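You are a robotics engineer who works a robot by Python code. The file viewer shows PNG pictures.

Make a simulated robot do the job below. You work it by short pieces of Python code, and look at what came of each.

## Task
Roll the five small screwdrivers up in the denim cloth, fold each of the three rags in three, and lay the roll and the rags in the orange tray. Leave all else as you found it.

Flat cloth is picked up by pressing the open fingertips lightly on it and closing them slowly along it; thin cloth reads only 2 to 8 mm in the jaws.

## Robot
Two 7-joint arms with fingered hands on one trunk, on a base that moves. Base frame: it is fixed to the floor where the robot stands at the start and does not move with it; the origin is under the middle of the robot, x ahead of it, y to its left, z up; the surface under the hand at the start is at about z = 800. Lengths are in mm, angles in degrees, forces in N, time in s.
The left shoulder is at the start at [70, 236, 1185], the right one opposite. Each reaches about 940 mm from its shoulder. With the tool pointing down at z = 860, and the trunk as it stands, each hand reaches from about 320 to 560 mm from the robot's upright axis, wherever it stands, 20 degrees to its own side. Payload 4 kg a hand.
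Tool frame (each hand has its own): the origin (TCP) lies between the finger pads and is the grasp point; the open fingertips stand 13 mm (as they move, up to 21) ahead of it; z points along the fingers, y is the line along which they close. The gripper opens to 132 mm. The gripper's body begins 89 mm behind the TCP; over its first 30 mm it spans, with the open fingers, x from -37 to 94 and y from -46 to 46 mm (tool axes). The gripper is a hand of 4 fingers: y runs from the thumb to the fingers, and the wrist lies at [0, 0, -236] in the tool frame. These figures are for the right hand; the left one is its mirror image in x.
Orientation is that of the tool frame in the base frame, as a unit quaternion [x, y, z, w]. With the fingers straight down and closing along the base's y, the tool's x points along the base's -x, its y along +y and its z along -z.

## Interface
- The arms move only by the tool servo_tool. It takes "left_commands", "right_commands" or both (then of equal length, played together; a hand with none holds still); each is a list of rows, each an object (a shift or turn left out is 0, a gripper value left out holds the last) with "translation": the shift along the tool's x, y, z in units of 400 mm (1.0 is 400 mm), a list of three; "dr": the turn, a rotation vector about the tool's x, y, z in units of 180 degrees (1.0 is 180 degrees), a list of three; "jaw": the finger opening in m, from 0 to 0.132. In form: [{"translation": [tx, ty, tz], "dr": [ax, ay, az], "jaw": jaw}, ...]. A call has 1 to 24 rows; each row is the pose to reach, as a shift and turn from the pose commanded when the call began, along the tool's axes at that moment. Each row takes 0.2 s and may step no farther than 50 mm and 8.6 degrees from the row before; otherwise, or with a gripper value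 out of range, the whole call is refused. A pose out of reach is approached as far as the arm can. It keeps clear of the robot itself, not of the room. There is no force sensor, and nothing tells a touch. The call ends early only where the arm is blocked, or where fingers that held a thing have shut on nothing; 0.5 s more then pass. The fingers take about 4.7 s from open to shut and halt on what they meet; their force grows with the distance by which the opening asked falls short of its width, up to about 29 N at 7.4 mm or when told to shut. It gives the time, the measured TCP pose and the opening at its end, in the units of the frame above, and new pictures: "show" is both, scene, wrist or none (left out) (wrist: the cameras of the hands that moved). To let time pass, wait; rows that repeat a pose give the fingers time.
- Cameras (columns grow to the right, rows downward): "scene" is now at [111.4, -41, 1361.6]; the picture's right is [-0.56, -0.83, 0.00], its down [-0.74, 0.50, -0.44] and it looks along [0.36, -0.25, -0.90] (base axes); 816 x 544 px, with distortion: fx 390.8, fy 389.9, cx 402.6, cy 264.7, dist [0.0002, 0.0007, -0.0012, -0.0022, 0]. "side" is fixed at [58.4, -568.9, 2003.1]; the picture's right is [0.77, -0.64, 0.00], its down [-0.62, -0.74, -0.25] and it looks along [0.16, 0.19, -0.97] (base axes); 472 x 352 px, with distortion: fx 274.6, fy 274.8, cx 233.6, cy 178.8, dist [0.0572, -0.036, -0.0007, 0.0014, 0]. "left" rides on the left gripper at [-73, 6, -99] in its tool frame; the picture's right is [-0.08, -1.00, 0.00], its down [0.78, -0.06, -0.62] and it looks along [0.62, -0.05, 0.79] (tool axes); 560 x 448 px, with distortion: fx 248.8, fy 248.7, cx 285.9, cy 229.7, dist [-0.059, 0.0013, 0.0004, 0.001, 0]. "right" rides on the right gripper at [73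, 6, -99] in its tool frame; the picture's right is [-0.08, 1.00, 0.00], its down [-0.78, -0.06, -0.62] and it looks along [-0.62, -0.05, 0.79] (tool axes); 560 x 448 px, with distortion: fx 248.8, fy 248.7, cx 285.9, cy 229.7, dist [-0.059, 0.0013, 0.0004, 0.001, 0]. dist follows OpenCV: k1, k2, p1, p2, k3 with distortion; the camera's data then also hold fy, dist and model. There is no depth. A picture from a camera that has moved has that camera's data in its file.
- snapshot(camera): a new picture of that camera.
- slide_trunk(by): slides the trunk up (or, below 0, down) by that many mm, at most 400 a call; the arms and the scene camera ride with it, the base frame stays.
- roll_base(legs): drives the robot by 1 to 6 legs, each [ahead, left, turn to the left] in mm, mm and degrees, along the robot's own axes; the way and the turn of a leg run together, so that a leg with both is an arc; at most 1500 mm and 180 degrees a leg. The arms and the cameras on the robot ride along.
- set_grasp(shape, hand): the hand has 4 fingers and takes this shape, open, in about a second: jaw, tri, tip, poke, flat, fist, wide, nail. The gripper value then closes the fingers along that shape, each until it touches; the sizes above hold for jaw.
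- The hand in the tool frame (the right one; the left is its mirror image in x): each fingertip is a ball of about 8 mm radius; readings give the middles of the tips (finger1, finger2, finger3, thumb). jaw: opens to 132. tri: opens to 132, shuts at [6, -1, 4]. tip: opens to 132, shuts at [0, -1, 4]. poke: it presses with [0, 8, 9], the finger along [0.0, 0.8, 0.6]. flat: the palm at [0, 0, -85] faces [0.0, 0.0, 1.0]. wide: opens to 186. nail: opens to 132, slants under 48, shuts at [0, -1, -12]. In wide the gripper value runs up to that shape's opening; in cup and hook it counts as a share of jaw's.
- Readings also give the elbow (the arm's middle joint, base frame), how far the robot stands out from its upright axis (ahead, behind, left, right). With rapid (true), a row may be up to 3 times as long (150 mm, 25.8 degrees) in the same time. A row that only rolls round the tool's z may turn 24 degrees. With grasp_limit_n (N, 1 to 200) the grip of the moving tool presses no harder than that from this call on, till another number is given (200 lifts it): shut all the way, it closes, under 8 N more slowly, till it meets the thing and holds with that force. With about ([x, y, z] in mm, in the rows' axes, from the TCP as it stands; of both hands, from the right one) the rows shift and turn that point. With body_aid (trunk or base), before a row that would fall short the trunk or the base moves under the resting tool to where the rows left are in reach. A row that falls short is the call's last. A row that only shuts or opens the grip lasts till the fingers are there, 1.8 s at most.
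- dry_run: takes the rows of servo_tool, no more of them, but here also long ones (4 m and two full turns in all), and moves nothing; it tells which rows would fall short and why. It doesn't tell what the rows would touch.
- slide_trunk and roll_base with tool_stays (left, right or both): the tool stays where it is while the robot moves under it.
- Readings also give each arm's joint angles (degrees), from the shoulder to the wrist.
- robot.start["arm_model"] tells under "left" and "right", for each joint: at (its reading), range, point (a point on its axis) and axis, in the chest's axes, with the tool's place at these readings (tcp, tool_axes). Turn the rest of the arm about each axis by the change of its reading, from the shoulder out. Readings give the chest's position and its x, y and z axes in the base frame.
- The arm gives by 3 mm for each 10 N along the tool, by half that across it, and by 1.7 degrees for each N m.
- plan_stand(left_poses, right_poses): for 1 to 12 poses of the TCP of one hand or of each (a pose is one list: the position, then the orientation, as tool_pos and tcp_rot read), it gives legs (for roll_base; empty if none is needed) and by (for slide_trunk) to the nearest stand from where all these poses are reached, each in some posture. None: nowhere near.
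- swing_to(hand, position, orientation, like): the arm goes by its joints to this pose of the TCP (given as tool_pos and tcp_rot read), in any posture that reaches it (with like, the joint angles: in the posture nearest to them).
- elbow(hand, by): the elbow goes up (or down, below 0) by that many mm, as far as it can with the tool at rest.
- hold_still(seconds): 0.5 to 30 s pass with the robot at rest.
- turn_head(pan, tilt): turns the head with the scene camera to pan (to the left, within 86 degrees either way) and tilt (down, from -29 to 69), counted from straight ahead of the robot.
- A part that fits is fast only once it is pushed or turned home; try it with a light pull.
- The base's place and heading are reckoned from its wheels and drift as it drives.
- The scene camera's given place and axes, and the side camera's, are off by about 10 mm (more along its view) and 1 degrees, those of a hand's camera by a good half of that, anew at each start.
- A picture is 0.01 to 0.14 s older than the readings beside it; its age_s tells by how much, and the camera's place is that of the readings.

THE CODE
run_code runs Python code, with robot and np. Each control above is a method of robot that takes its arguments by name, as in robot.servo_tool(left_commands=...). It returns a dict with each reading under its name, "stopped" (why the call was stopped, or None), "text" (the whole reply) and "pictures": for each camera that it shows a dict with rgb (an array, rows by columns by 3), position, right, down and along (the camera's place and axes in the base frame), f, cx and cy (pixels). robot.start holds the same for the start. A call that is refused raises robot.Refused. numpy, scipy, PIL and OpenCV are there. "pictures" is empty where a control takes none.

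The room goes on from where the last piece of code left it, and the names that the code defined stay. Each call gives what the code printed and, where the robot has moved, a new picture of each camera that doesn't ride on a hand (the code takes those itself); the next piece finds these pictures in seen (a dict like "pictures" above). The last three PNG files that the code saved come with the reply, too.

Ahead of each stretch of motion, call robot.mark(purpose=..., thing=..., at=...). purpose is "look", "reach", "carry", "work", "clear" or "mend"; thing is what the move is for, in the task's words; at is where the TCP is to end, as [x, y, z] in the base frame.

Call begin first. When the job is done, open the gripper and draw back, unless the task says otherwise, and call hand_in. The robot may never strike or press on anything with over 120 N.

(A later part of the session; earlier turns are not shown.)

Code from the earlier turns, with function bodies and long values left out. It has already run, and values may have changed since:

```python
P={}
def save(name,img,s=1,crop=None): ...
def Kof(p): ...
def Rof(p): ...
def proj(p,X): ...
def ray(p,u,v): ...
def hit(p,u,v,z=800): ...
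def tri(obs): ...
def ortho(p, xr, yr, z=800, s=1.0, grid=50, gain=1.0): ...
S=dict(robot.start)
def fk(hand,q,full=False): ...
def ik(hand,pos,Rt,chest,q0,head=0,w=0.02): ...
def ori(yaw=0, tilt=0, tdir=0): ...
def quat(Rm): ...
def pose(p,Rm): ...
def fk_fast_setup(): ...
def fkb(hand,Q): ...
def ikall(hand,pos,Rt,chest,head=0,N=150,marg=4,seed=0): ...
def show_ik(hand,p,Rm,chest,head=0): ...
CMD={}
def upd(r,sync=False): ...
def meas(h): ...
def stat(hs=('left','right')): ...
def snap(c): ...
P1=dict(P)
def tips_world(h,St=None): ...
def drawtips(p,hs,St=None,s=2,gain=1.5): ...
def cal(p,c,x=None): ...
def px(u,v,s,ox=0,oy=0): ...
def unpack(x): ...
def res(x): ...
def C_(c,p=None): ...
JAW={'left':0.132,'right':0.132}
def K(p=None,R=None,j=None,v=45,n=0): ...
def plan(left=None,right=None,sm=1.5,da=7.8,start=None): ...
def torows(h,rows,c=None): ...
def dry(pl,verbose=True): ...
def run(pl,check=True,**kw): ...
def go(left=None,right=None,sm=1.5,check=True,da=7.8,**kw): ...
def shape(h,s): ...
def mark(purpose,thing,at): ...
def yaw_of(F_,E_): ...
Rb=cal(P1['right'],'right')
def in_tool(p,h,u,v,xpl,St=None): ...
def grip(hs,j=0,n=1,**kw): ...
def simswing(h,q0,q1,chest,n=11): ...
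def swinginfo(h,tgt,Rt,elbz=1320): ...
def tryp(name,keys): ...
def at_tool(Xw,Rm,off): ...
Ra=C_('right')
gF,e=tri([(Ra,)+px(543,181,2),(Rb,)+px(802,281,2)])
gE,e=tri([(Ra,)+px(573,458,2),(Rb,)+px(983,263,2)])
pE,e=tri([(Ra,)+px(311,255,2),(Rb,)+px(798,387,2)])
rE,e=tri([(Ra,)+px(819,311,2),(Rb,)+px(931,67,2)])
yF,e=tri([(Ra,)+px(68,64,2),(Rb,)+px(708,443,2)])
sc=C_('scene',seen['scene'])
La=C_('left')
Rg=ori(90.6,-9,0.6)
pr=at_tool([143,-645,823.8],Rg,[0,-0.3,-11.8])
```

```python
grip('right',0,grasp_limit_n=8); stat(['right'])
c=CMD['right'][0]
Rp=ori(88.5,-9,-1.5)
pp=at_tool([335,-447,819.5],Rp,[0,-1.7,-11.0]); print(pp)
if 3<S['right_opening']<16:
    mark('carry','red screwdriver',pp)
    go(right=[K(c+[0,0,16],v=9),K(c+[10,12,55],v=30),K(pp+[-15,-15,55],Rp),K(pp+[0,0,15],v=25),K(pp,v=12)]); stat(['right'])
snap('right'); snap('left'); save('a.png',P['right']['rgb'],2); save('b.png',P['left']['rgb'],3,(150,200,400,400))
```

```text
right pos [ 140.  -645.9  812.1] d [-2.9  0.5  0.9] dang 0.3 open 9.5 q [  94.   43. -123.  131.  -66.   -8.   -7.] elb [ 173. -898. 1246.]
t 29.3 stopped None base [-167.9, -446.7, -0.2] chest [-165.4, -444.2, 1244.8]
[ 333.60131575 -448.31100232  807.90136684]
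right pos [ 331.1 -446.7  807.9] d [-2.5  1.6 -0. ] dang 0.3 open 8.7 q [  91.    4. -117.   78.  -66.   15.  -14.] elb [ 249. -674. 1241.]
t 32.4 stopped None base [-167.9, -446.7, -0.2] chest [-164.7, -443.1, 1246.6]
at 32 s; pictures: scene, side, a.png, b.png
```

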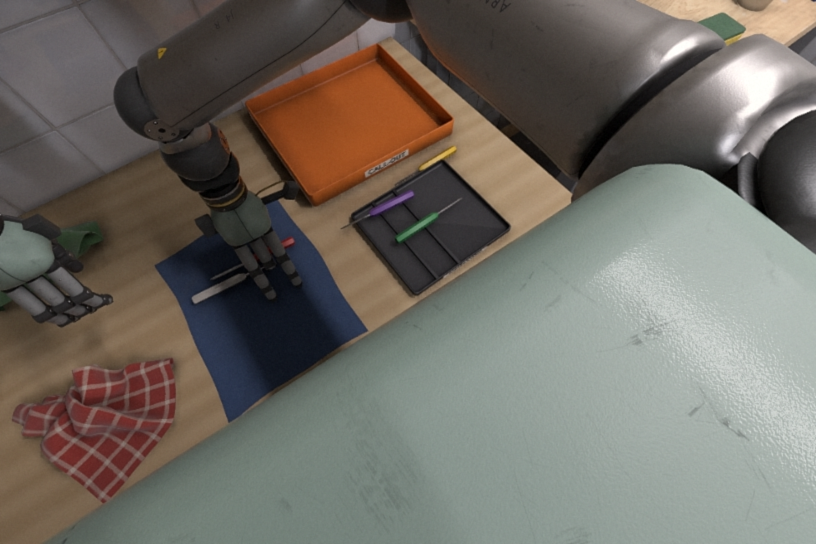

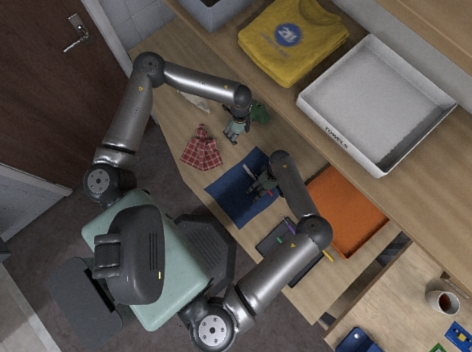

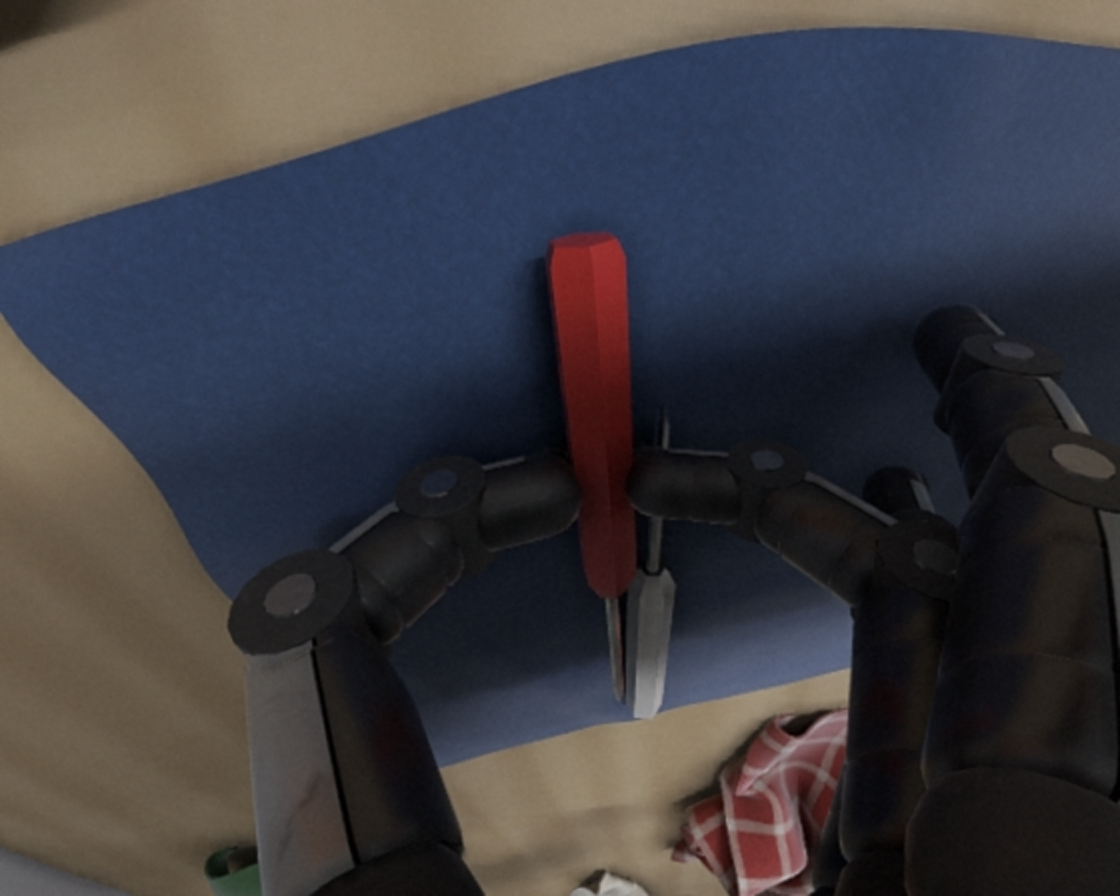

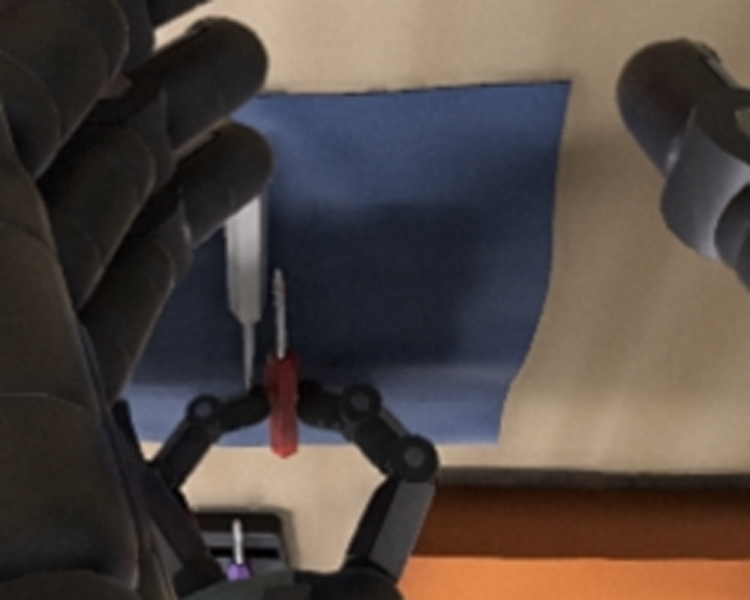

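```python
mark('clear','red screwdriver',pp+[0,0,45])
grip('right',22)
Rg=ori(92.7,-10,2.7)
pg=at_tool([230.8,-699,822.5],Rg,[0,-0.3,-11.8]); print(pg)
mark('reach','green screwdriver',pg)
go(right=[K(pp+[0,0,45],v=25,j=27),K([290,-570,875]),K(pg+[3,8,48],Rg,27),K(pg+[0,0,18],v=22),K(pg,v=12)]); stat(['right'])
snap('right'); snap('left'); save('a.png',P['right']['rgb'],2); save('b.png',P['left']['rgb'],3,(150,200,400,400))
```

```text
[ 230.45811186 -700.51044064  809.93136297]
right pos [ 227.7 -699.8  810.9] d [-2.8  0.7  1. ] dang 0.2 open 25.8 q [  99.   46. -126.  115.  -65.    2.  -27.] elb [ 161. -911. 1265.]
t 37.1 stopped None base [-167.9, -446.7, -0.2] chest [-165.0, -444.5, 1242.9]
at 37 s; pictures: scene, side, a.png, b.png
```

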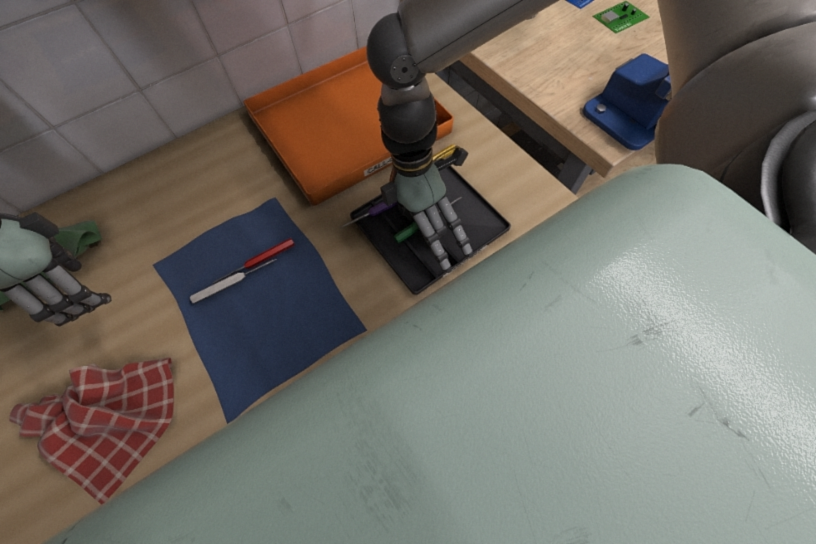

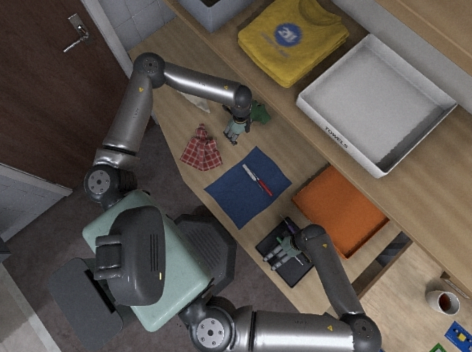

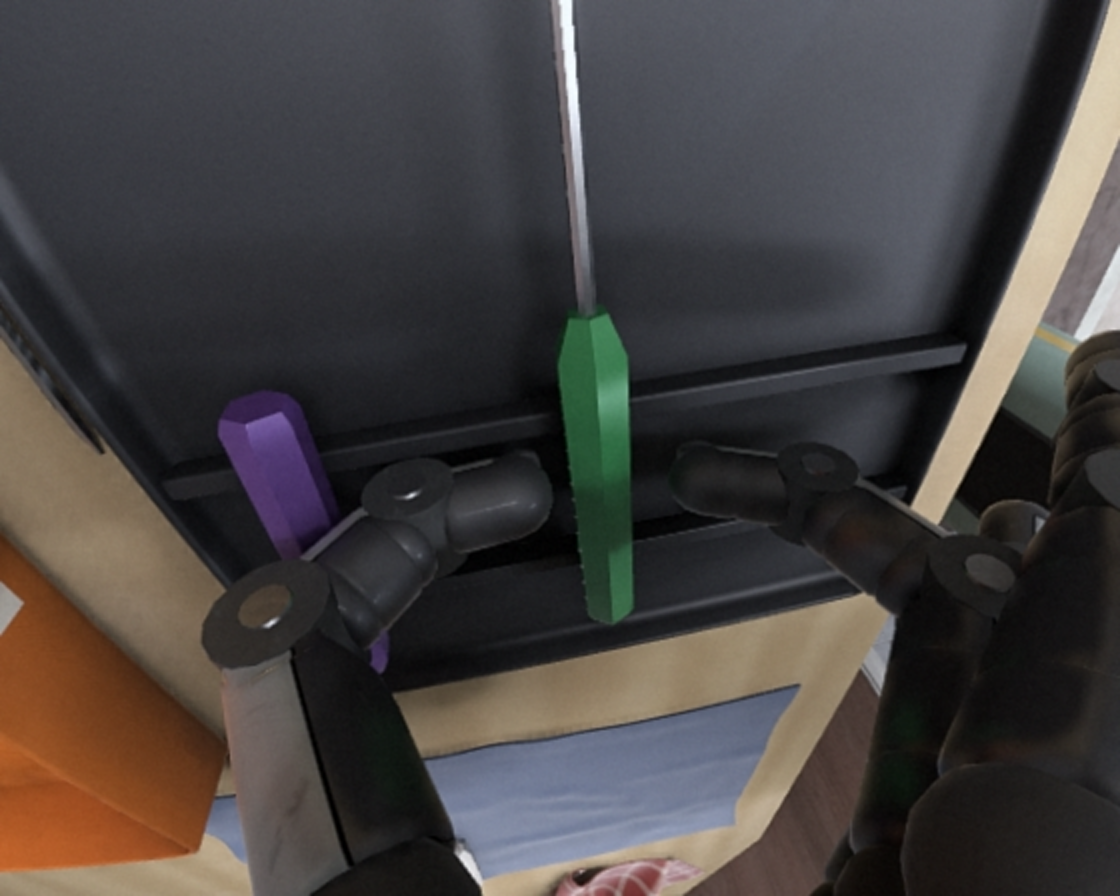

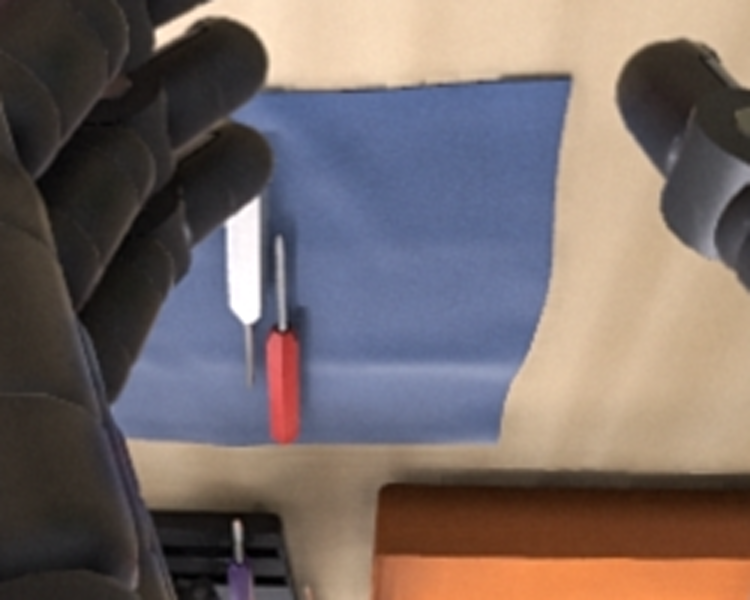

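```python
sc=C_('scene',seen['scene'])
print('white',hit(sc,191,299,811).round(1),hit(sc,277,259,811).round(1),'red',hit(sc,293,242,811).round(1),hit(sc,246,266,811).round(1))
grip('right',0,grasp_limit_n=8); stat(['right'])
c=CMD['right'][0]
Rp=ori(88,-9,-2)
pp=at_tool([350,-366,823],Rp,[0,-1.7,-11.0]); print(pp)
if 3<S['right_opening']<16:
    mark('carry','green screwdriver',pp)
    go(right=[K(c+[0,0,18],v=12),K(c+[8,12,55],v=30),K(pp+[-8,-20,55],Rp),K(pp+[0,0,15],v=25),K(pp,v=12)]); stat(['right'])
snap('right'); snap('left'); save('a.png',P['right']['rgb'],2); save('b.png',P['left']['rgb'],3,(150,200,400,400))
```

```text
white [ 330.5 -314.5  811. ] [ 317.4 -464.5  811. ] red [ 331.9 -502.7  811. ] [ 335.2 -414.6  811. ]
right pos [ 227.9 -699.8  811.1] d [-2.6  0.7  1.2] dang 0.2 open 9.1 q [  99.   46. -126.  115.  -65.    2.  -27.] elb [ 161. -911. 1265.]
t 38.8 stopped None base [-167.9, -446.7, -0.2] chest [-165.0, -444.4, 1242.9]
[ 348.6022218  -367.28134697  811.40136684]
right pos [ 345.7 -365.6  811.7] d [-2.9  1.7  0.3] dang 0.2 open 8.7 q [  90.  -10. -118.   61.  -67.   22.  -15.] elb [ 237. -588. 1231.]
t 42.2 stopped None base [-167.9, -446.7, -0.2] chest [-164.7, -442.5, 1245.0]
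at 42 s; pictures: scene, side, a.png, b.png
```

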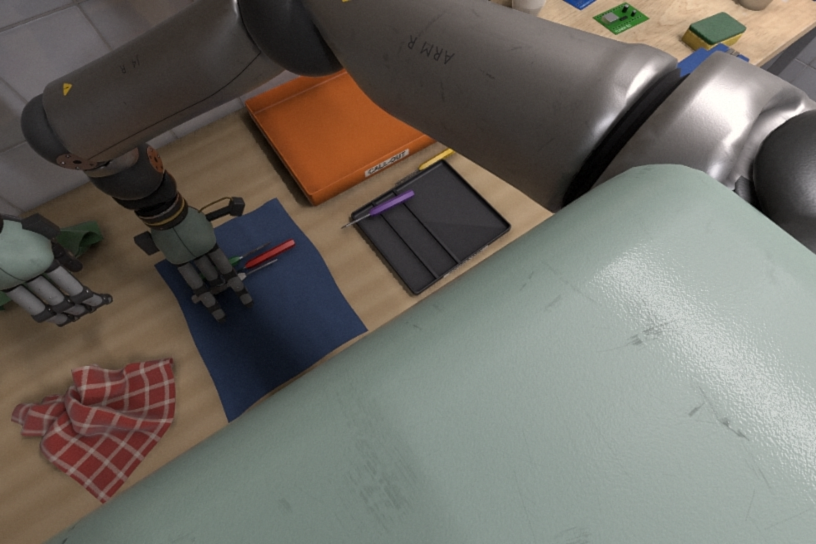

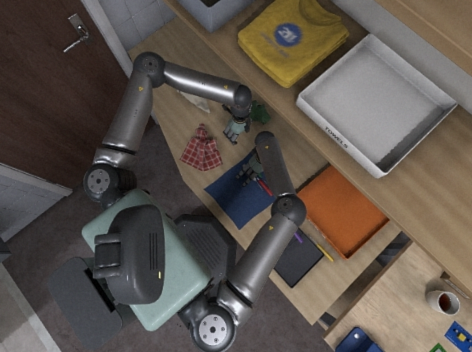

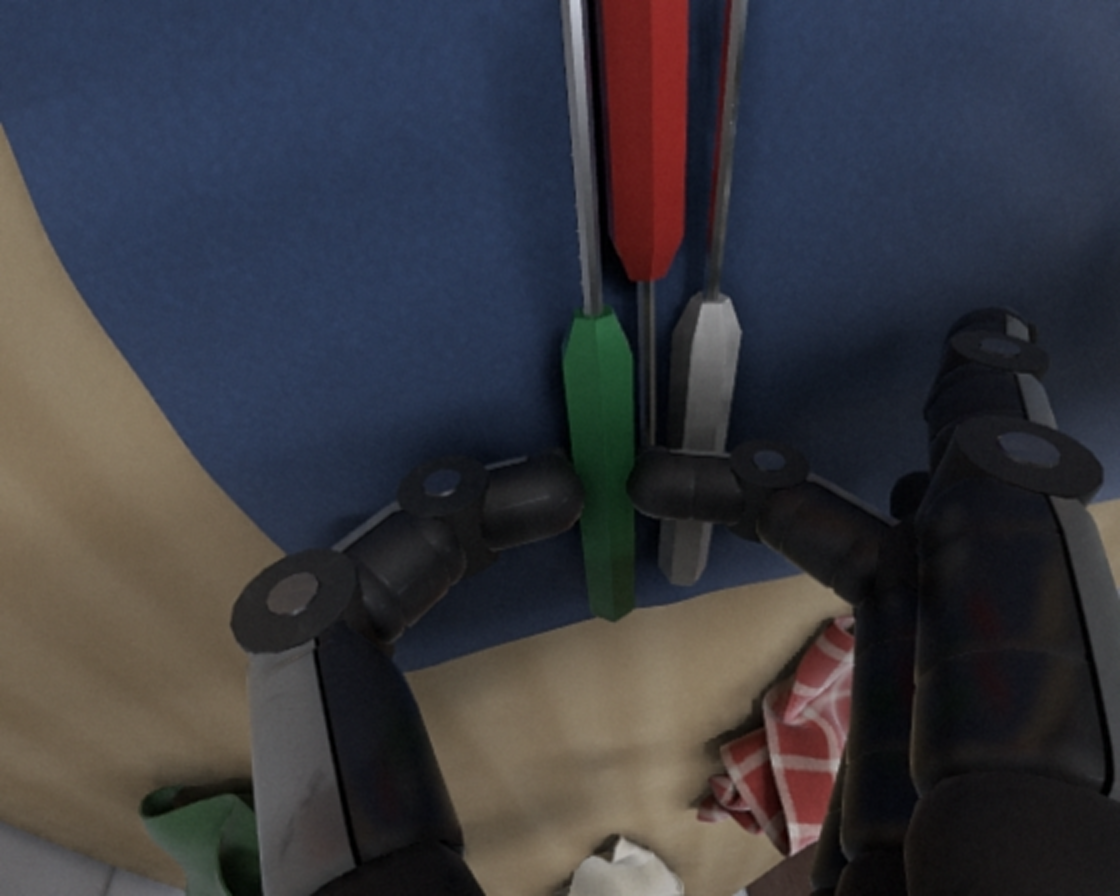

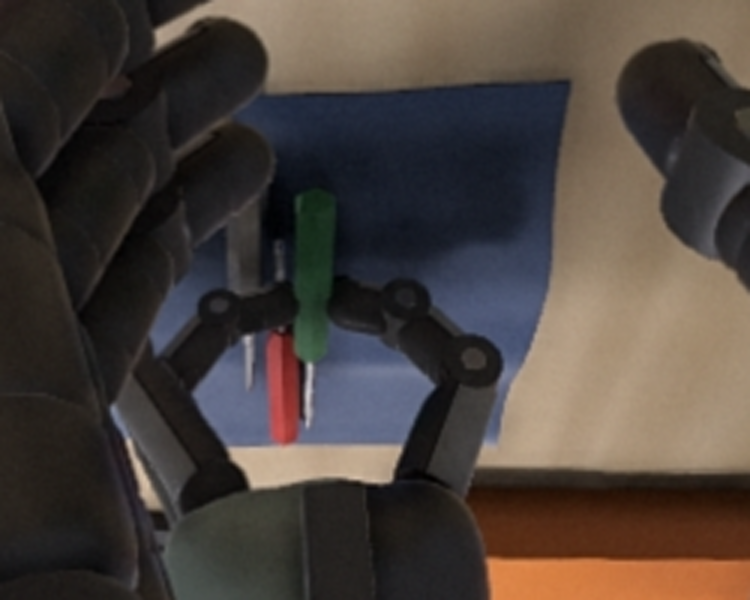

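```python
mark('clear','green screwdriver',pp+[0,-20,65])
grip('right',22)
go(right=[K(pp+[0,0,30],v=22),K(pp+[-5,-40,70],v=40)])
mark('reach','purple screwdriver',[298,-690,868])
shape('right','tip'); print(S['right_fingertips'])
go(right=[K([298,-690,868],ori(86.8),22,n=14)]); stat(['right']); print(S['right_fingertips'])
snap('right'); snap('left'); save('a.png',P['right']['rgb'],2); save('b.png',P['left']['rgb'],3,(150,200,400,400))
```

```text
[[23.1, 103.0, -11.8], [0.7, 72.4, 6.4], [-22.9, 100.2, -9.9], [-0.2, -72.4, 5.0]]
right pos [ 295.2 -689.   869.3] d [-2.8  1.   1.3] dang 0.3 open 22.0 q [ 106.   46. -122.  115.  -66.    1.  -21.] elb [ 156. -911. 1297.]
t 50.1 stopped None base [-167.9, -446.7, -0.2] chest [-165.1, -444.2, 1243.8]
[[22.5, 100.6, -10.2], [0.0, 17.6, 4.9], [-22.9, 100.2, -9.9], [-0.3, -20.8, 2.8]]
at 50 s; pictures: scene, side, a.png, b.png
```

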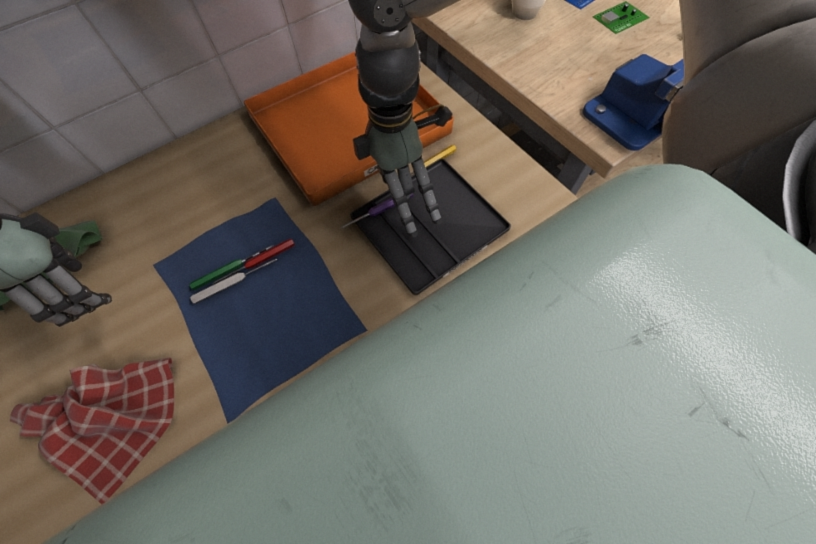

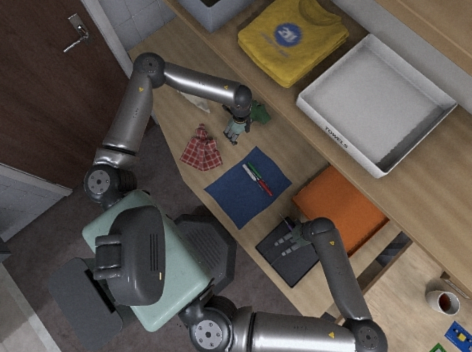

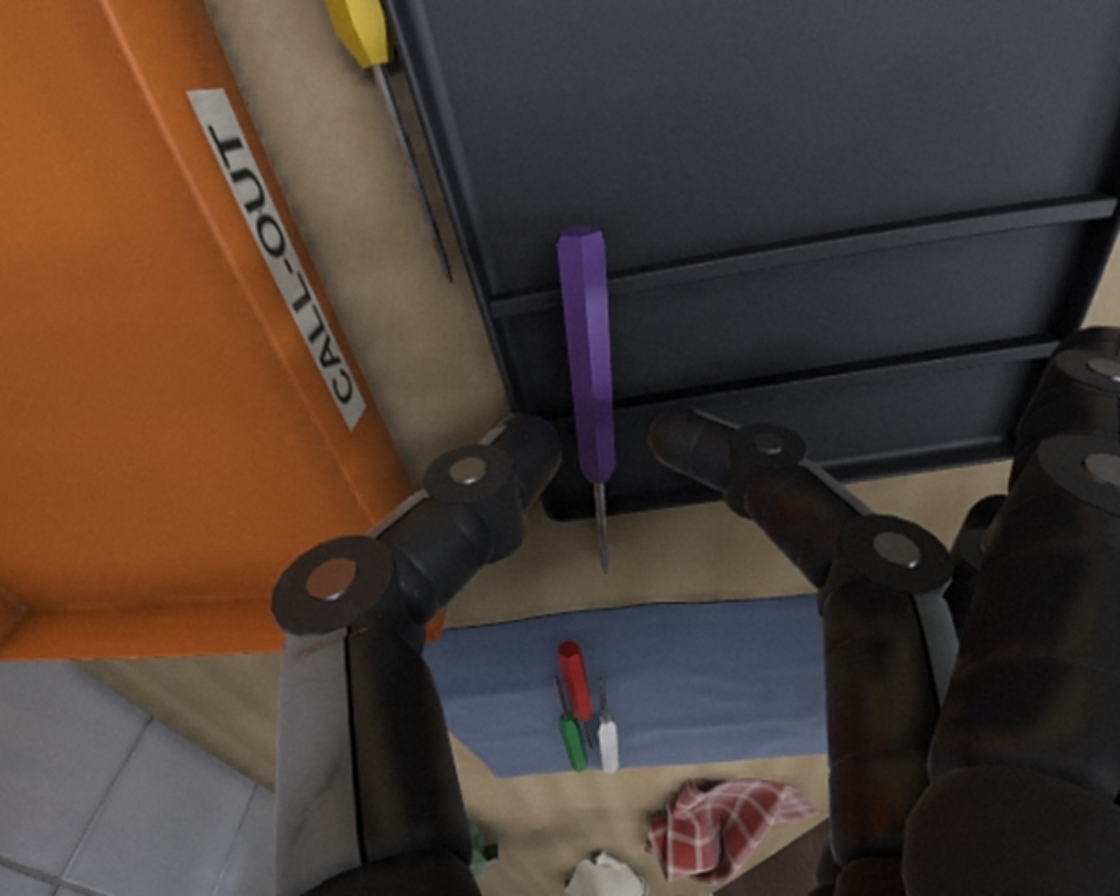

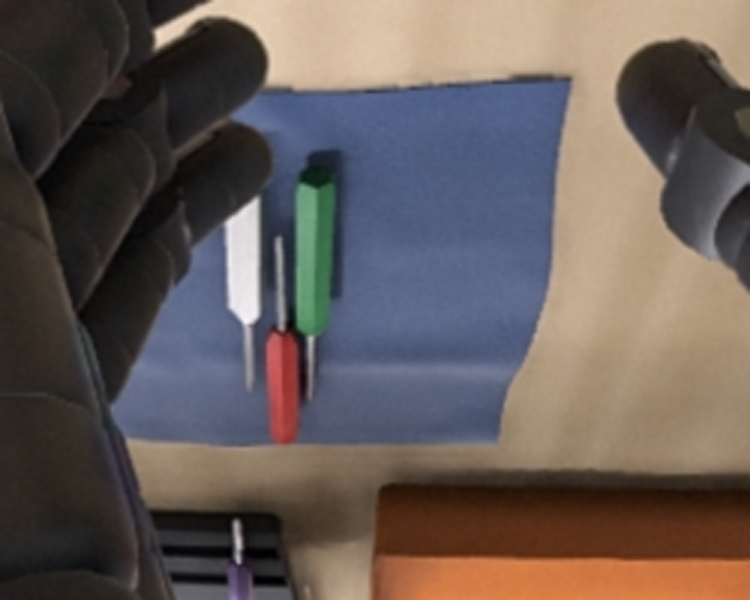

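```python
Rc=C_('right')
print('tip22 thumb DIP,PIP',in_tool(Rc,'right',*px(467,470,2),9),in_tool(Rc,'right',*px(331,579,2),10),'finger',in_tool(Rc,'right',*px(768,445,2),8),in_tool(Rc,'right',*px(896,549,2),9))
print('pE',tri([(Rc,)+px(581,238,2),(Ra,)+px(311,255,2)]))
print('yF',tri([(Rc,)+px(377,65,2),(Ra,)+px(68,64,2)]),'yT',tri([(Rc,)+px(452,282,2),(Ra,)+px(186,296,2)]))
print('div2 far',tri([(Rc,)+px(490,299,2),(Ra,)+px(232,318,2)]),'div2 near',tri([(Rc,)+px(1111,200,2),(Ra,)+px(850,231,2)]))
print('label',tri([(Rc,)+px(353,431,2),(Ra,)+px(80,459,2)]))
for z in (818,820,822): print(z,hit(Rc,*px(581,238,2),z).round(1),hit(Rc,*px(598,481,2),z).round(1),hit(Rc,*px(606,574,2),z).round(1))
print('tray bottom edge',hit(Rc,*px(204,0,2),802).round(1),hit(Rc,*px(410,490,2),802).round(1),'rim',hit(Rc,*px(100,0,2),838).round(1),hit(Rc,*px(360,520,2),838).round(1))
print('org wall',hit(Rc,*px(385,0,2),816).round(1),hit(Rc,*px(505,410,2),816).round(1))
save('a.png',ortho(Rc,(240,400),(-800,-600),z=816,s=5,gain=1.8,grid=20))
```

```text
tip22 thumb DIP,PIP [  9.  -30.7 -12.5] [ 10.  -50.3 -42.1] finger [ 8.  35.8 -9.2] [  9.   48.  -41.3]
pE (array([ 295.9, -728.7,  820.2]), array([0., 0.]))
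yF (array([ 341.8, -776.3,  810.5]), array([0.1, 0.1])) yT (array([ 337.8, -719. ,  810.6]), array([0.1, 0.1]))
div2 far (array([ 327. , -711.8,  811.6]), array([0.3, 0.3])) div2 near (array([ 131.9, -720.4,  806.6]), array([0.5, 0.5]))
label (array([ 378.7, -681.9,  831.8]), array([0.1, 0.1]))
818 [ 295.9 -728.2  818. ] [ 300.7 -637.1  818. ] [ 302.9 -579.4  818. ]
820 [ 295.9 -728.7  820. ] [ 300.6 -638.9  820. ] [ 302.8 -581.9  820. ]
822 [ 295.8 -729.2  822. ] [ 300.4 -640.6  822. ] [ 302.6 -584.4  822. ]
tray bottom edge [ 384.8 -799.4  802. ] [ 385.3 -628.9  802. ] rim [ 387.  -797.6  838. ] [ 388.7 -647.   838. ]
org wall [ 334.  -787.8  816. ] [ 330.2 -673.2  816. ]
at 50 s; pictures: a.png
```

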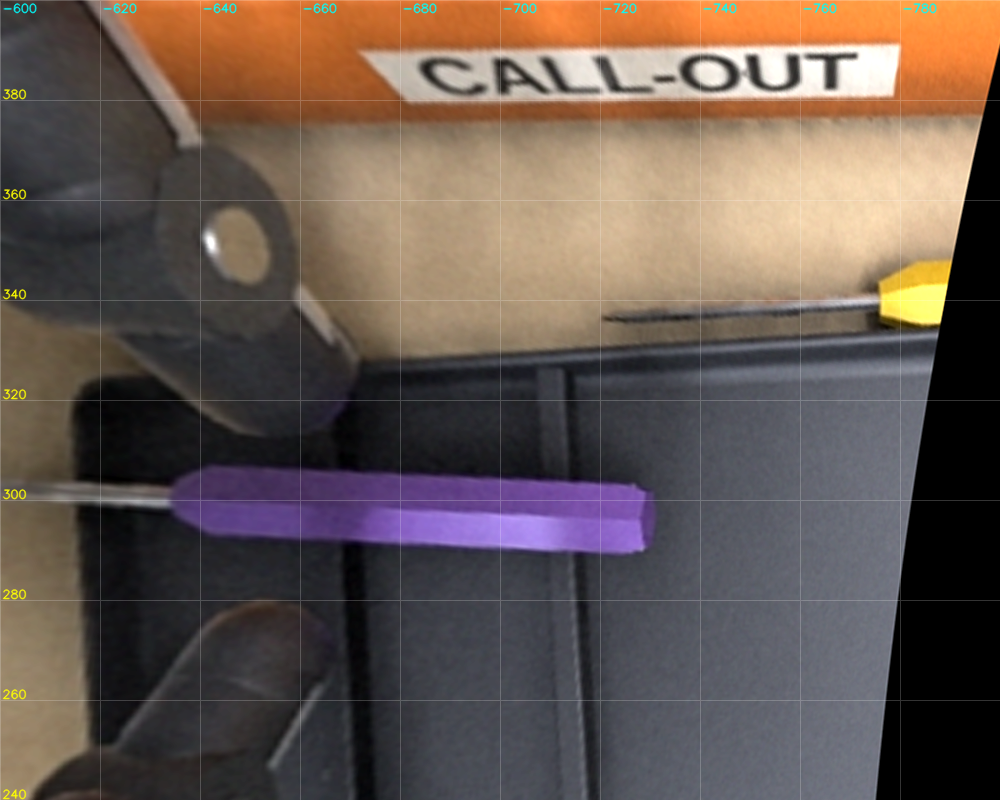

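```python
Rg=ori(86.9)
pg=at_tool([298.3,-682,822.3],Rg,[0,-1.6,3.9])+[0.7,0.4,0]; print(pg)
mark('reach','purple screwdriver',pg)
go(right=[K(pg+[0,0,16],Rg,22,v=22),K(pg,v=11)]); stat(['right'])
snap('right'); save('c.png',P['right']['rgb'],2)
grip('right',0,grasp_limit_n=10); stat(['right']); print(S['right_fingertips'])
c=CMD['right'][0]
Rp=ori(88,-3,-2)
pp=at_tool([357.5,-455,824],Rp,[0,-1.6,4.5])+[0.6,0,0.6]; print(pp)
if 5<S['right_opening']<18:
    mark('carry','purple screwdriver',pp)
    go(right=[K(c+[0,0,18],v=12),K(c+[4,15,50],v=30),K(pp+[-4,-20,48],Rp),K(pp+[0,0,15],v=25),K(pp,v=12)]); stat(['right']); print(S['right_fingertips'])
snap('right'); snap('left'); save('a.png',P['right']['rgb'],2); save('b.png',P['left']['rgb'],3,(150,200,400,400))
```

```text
[ 299.40234133 -682.9134739   825.2       ]
right pos [ 296.6 -682.3  826.3] d [-2.8  0.6  1.1] dang 0.2 open 22.0 q [ 100.   44. -123.  112.  -63.   -3.  -22.] elb [ 169. -900. 1273.]
t 51.3 stopped None base [-167.9, -446.7, -0.2] chest [-165.1, -444.3, 1243.8]
right pos [ 297.  -681.8  826.2] d [-2.4  1.1  1. ] dang 0.2 open 9.5 q [ 100.   44. -123.  112.  -63.   -3.  -22.] elb [ 170. -900. 1273.]
t 52.8 stopped None base [-167.9, -446.7, -0.2] chest [-165.2, -444.3, 1243.8]
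[[23.1, 91.4, -3.1], [0.3, 11.6, 5.6], [-22.6, 88.4, -1.0], [0.6, -14.9, 2.7]]
[ 358.73853442 -456.35245657  828.17757044]
STOPPED time_s: 54.5
left_tool_pos: [388.9, -210.8, 900.7]
left_tcp_rot: [-0.706, 0.708, 0.0, -0.002]
left_opening: 59.7
left_shape: jaw
left_fingertips: [[-23.2, 38.2, 6.2], [0.3, 38.4, 5.6], [22.6, 37.8, 5.5], [-0.7, -38.9, 4.1]]
left_joint angles: [103.4, 36.8, -116.0, 94.4, -71.3, 9.4, -33.6]
left_elbow: [189.0, -22.0, 1301.2]
right_tool_pos: [332.5, -546.6, 876.8]
right_tcp_rot: [-0.691, 0.722, 0.009, -0.015]
right_opening: 0.0
right_shape: tip
right_fingertips: [[23.3, 100.9, -10.4], [0.8, 4.8, 5.4], [-23.0, 100.9, -11.3], [0.4, -8.9, 4.7]]
right_joint angles: [100.9, 22.8, -114.9, 100.9, -68.5, 7.6, -10.5]
right_elbow: [227.8, -787.9, 1295.0]
right joints allow a turn about the tool's z of: [180.0, -170.0]
trunk travel left (down, up): [-725.0, 215.0]
robot x, y, heading: [-167.9, -446.7, -0.2]
stands out: [630.0, 290.0, 510.0, 420.0]
chest position: [-164.3, -442.1, 1245.2]
chest axes: [[1.0, 0.0017, -0.0045], [-0.0017, 1.0, -0.0017], [0.0045, 0.0017, 1.0]]
head pan, tilt: [-34.2, 63.6]
stopped in row 7 (right hand): the held thing left the tool; the commanded pose is now the measured one
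Traceback (most recent call last):
  File "code31", line 13, in <module>
    go(right=[K(c+[0,0,18],v=12),K(c+[4,15,50],v=30),K(pp+[-4,-20,48],Rp),K(pp+[0,0,15],v=25),K(pp,v=12)]); stat(['right']); print(S['right_fingertips'])
    ~~^^^^^^^^^^^^^^^^^^^^^^^^^^^^^^^^^^^^^^^^^^^^^^^^^^^^^^^^^^^^^^^^^^^^^^^^^^^^^^^^^^^^^^^^^^^^^^^^^^^^
  File "code10", line 52, in go
    def go(left=None,right=None,sm=1.5,check=True,da=7.8,**kw): return run(plan(left,right,sm,da),check,**kw)
                                                                       ~~~^^^^^^^^^^^^^^^^^^^^^^^^^^^^^^^^^^^
  File "code10", line 50, in run
    raise RuntimeError('stopped')
RuntimeError: stopped
at 55 s; pictures: scene, side, c.png
```

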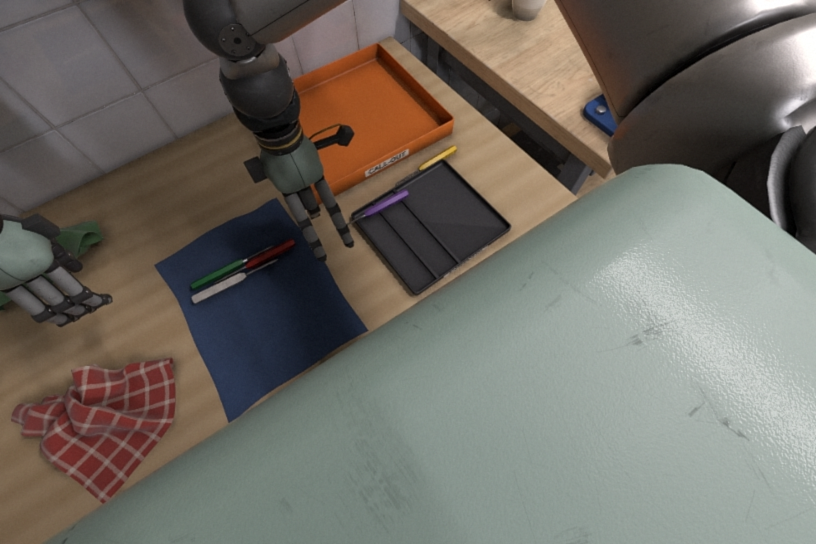

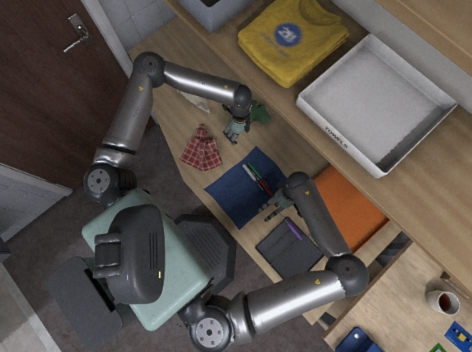

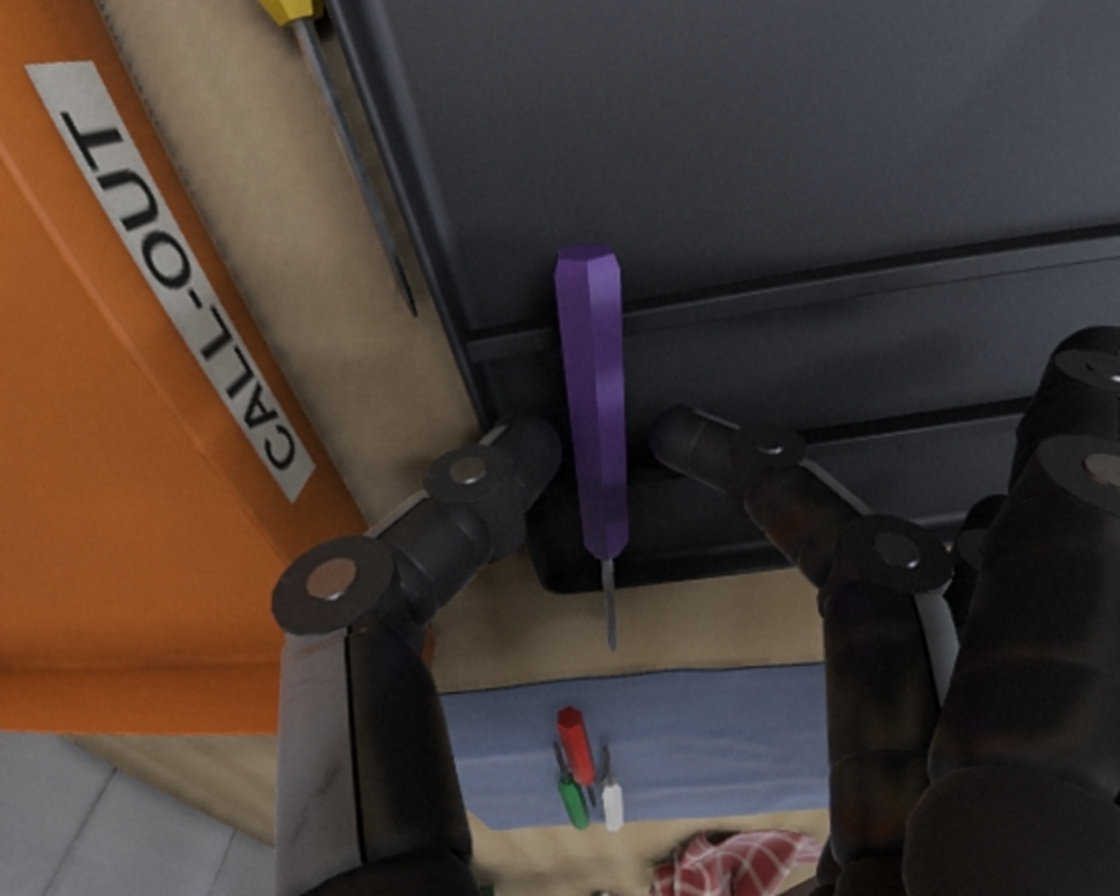

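```python
JAW['right']=0.0
Rd=C_('right')   # the picture taken just before closing
print('pE',tri([(Rc,)+px(581,234,2),(Rd,)+px(587,254,2),(Ra,)+px(311,251,2)]))
print('pT',tri([(Rc,)+px(606,574,2),(Rd,)+px(613,651,2)]))
print('pF',tri([(Rc,)+px(599,483,2),(Rd,)+px(607,558,2)]))
print('div2 far',tri([(Rc,)+px(490,299,2),(Ra,)+px(232,318,2),(Rd,)+px(467,337,2)]))
print('yF',tri([(Rc,)+px(377,65,2),(Ra,)+px(68,64,2),(Rd,)+px(299,20,2)]),'yT',tri([(Rc,)+px(452,282,2),(Ra,)+px(186,296,2),(Rd,)+px(415,316,2)]))
snap('right'); snap('scene')
save('a.png',P['right']['rgb'],2)
save('b.png',ortho(C_('scene'),(240,400),(-900,-540),z=820,s=4,gain=1.8,grid=20))
save('c.png',ortho(cal(P1['scene'],'scene'),(240,400),(-900,-540),z=820,s=4,gain=1.8,grid=20))
```

```text
pE (array([ 295.6, -729.7,  820. ]), array([0.2, 0.1, 0. ]))
pT (array([ 302.8, -582.3,  820.3]), array([0., 0.]))
pF (array([ 300. , -640.2,  822.8]), array([0.1, 0.1]))
div2 far (array([ 326.7, -712. ,  812.1]), array([0.4, 0.3, 0.3]))
yF (array([ 341.9, -776.1,  809.9]), array([0.1, 0.4, 0.6])) yT (array([ 337.5, -719. ,  811.3]), array([0.1, 0.3, 0.4]))
at 55 s; pictures: a.png, b.png, c.png
```

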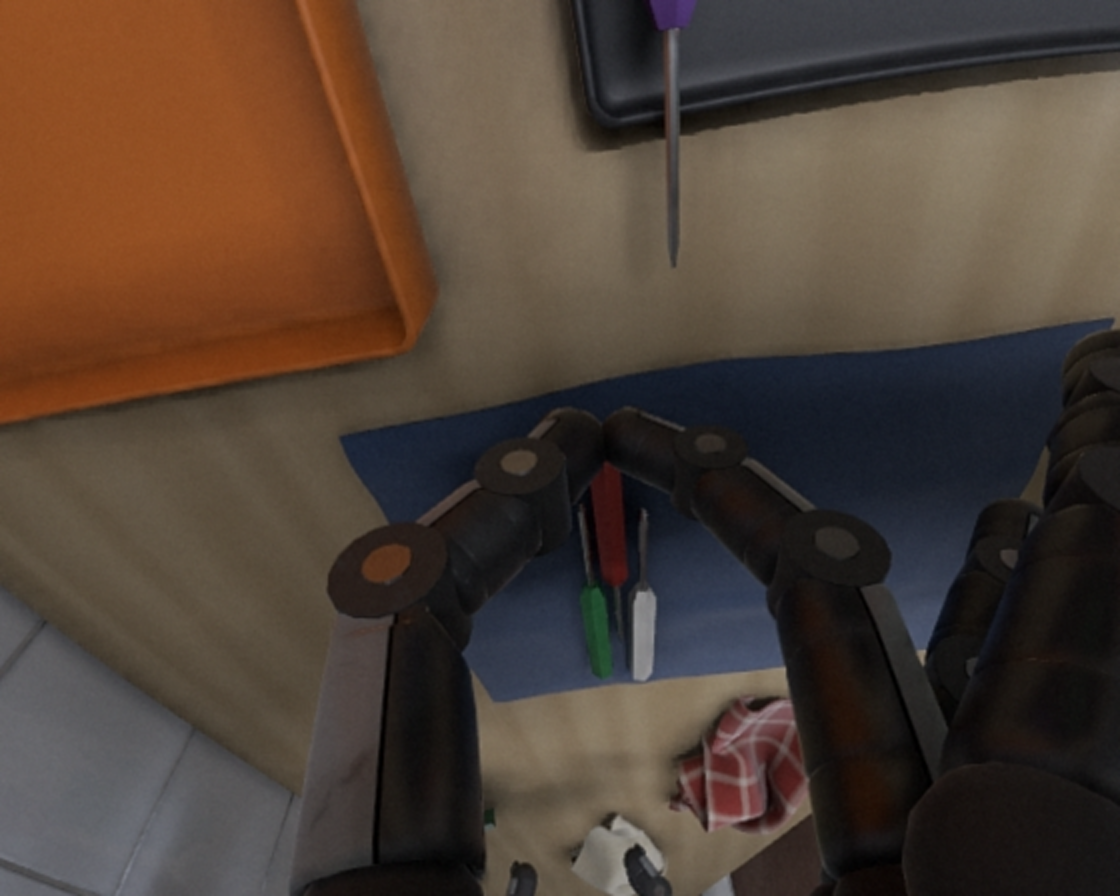

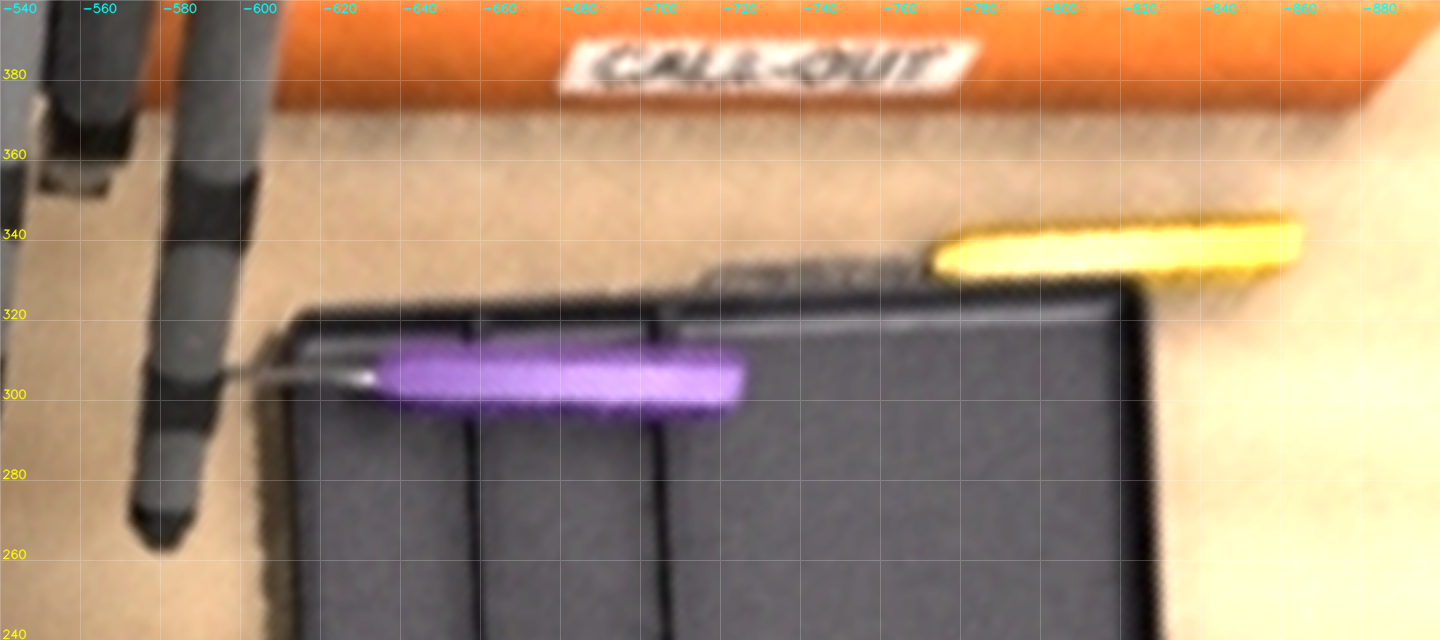

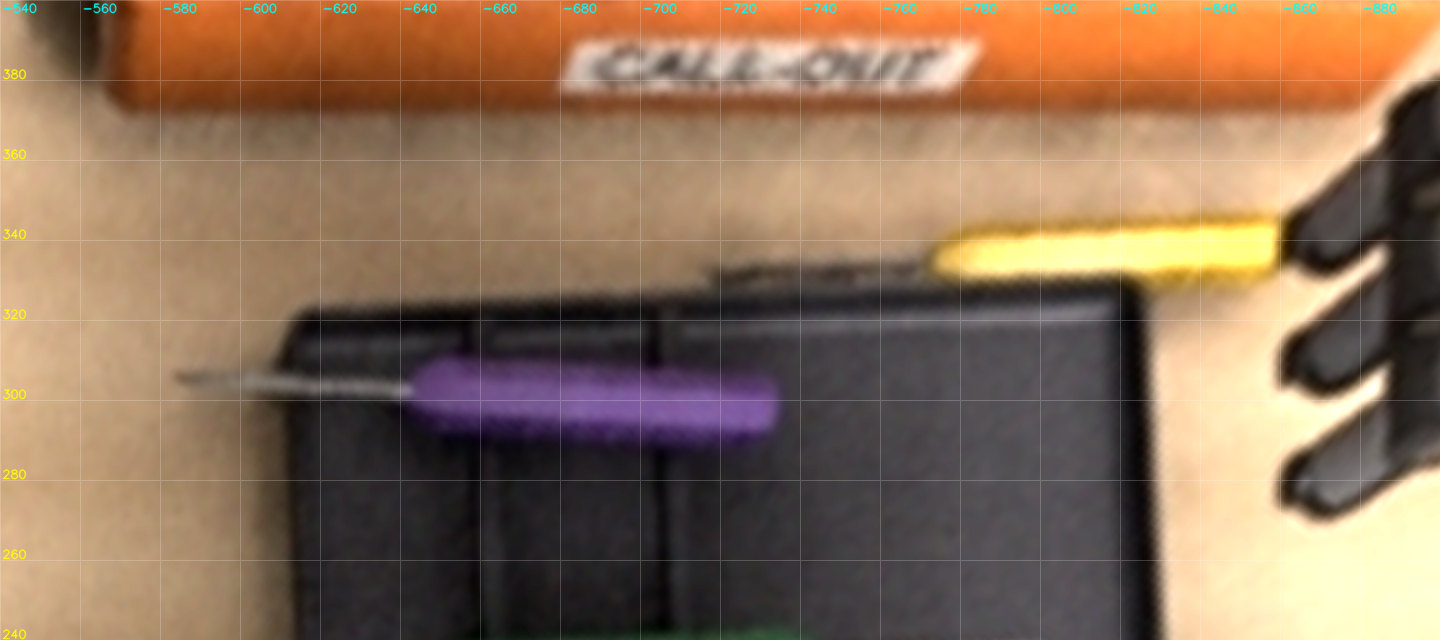

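```python
Ry=ori(92)
py=at_tool([344.3,-845,822.6],Ry,[0,-2,5])+[0.7,0.4,0]; print(py)
mark('reach','yellow screwdriver',py+[0,0,12])
go(right=[K(py+[-6,25,48],Ry,0),K(py+[0,0,14],v=25)]); stat(['right'])
snap('right'); Re=C_('right'); save('a.png',drawtips(Re,['right'],s=2,gain=1.3))
save('b.png',ortho(Re,(260,420),(-980,-760),z=810,s=5,gain=1.4,grid=20)); print(tips_world('right').round(1))
```

```text
[ 345.00121835 -846.06979899  826.6       ]
right pos [ 344.8 -847.6  839.4] d [-0.2 -1.5 -1.2] dang 0.3 open 0.0 q [ 103.   58. -126.   95.  -65.    5.  -56.] elb [ 108. -958. 1273.]
t 57.3 stopped None base [-167.9, -446.7, -0.2] chest [-165.3, -445.1, 1244.8]
right [1021.4  359.3]
right [622.4 447.6]
right [943.4 509.1]
right [562.3 455.7]
[[ 254.1 -872.5  842.2]
 [ 340.2 -847.8  835.6]
 [ 253.2 -827.1  841.9]
 [ 355.5 -846.8  836.6]]
at 57 s; pictures: scene, side, a.png, b.png
```

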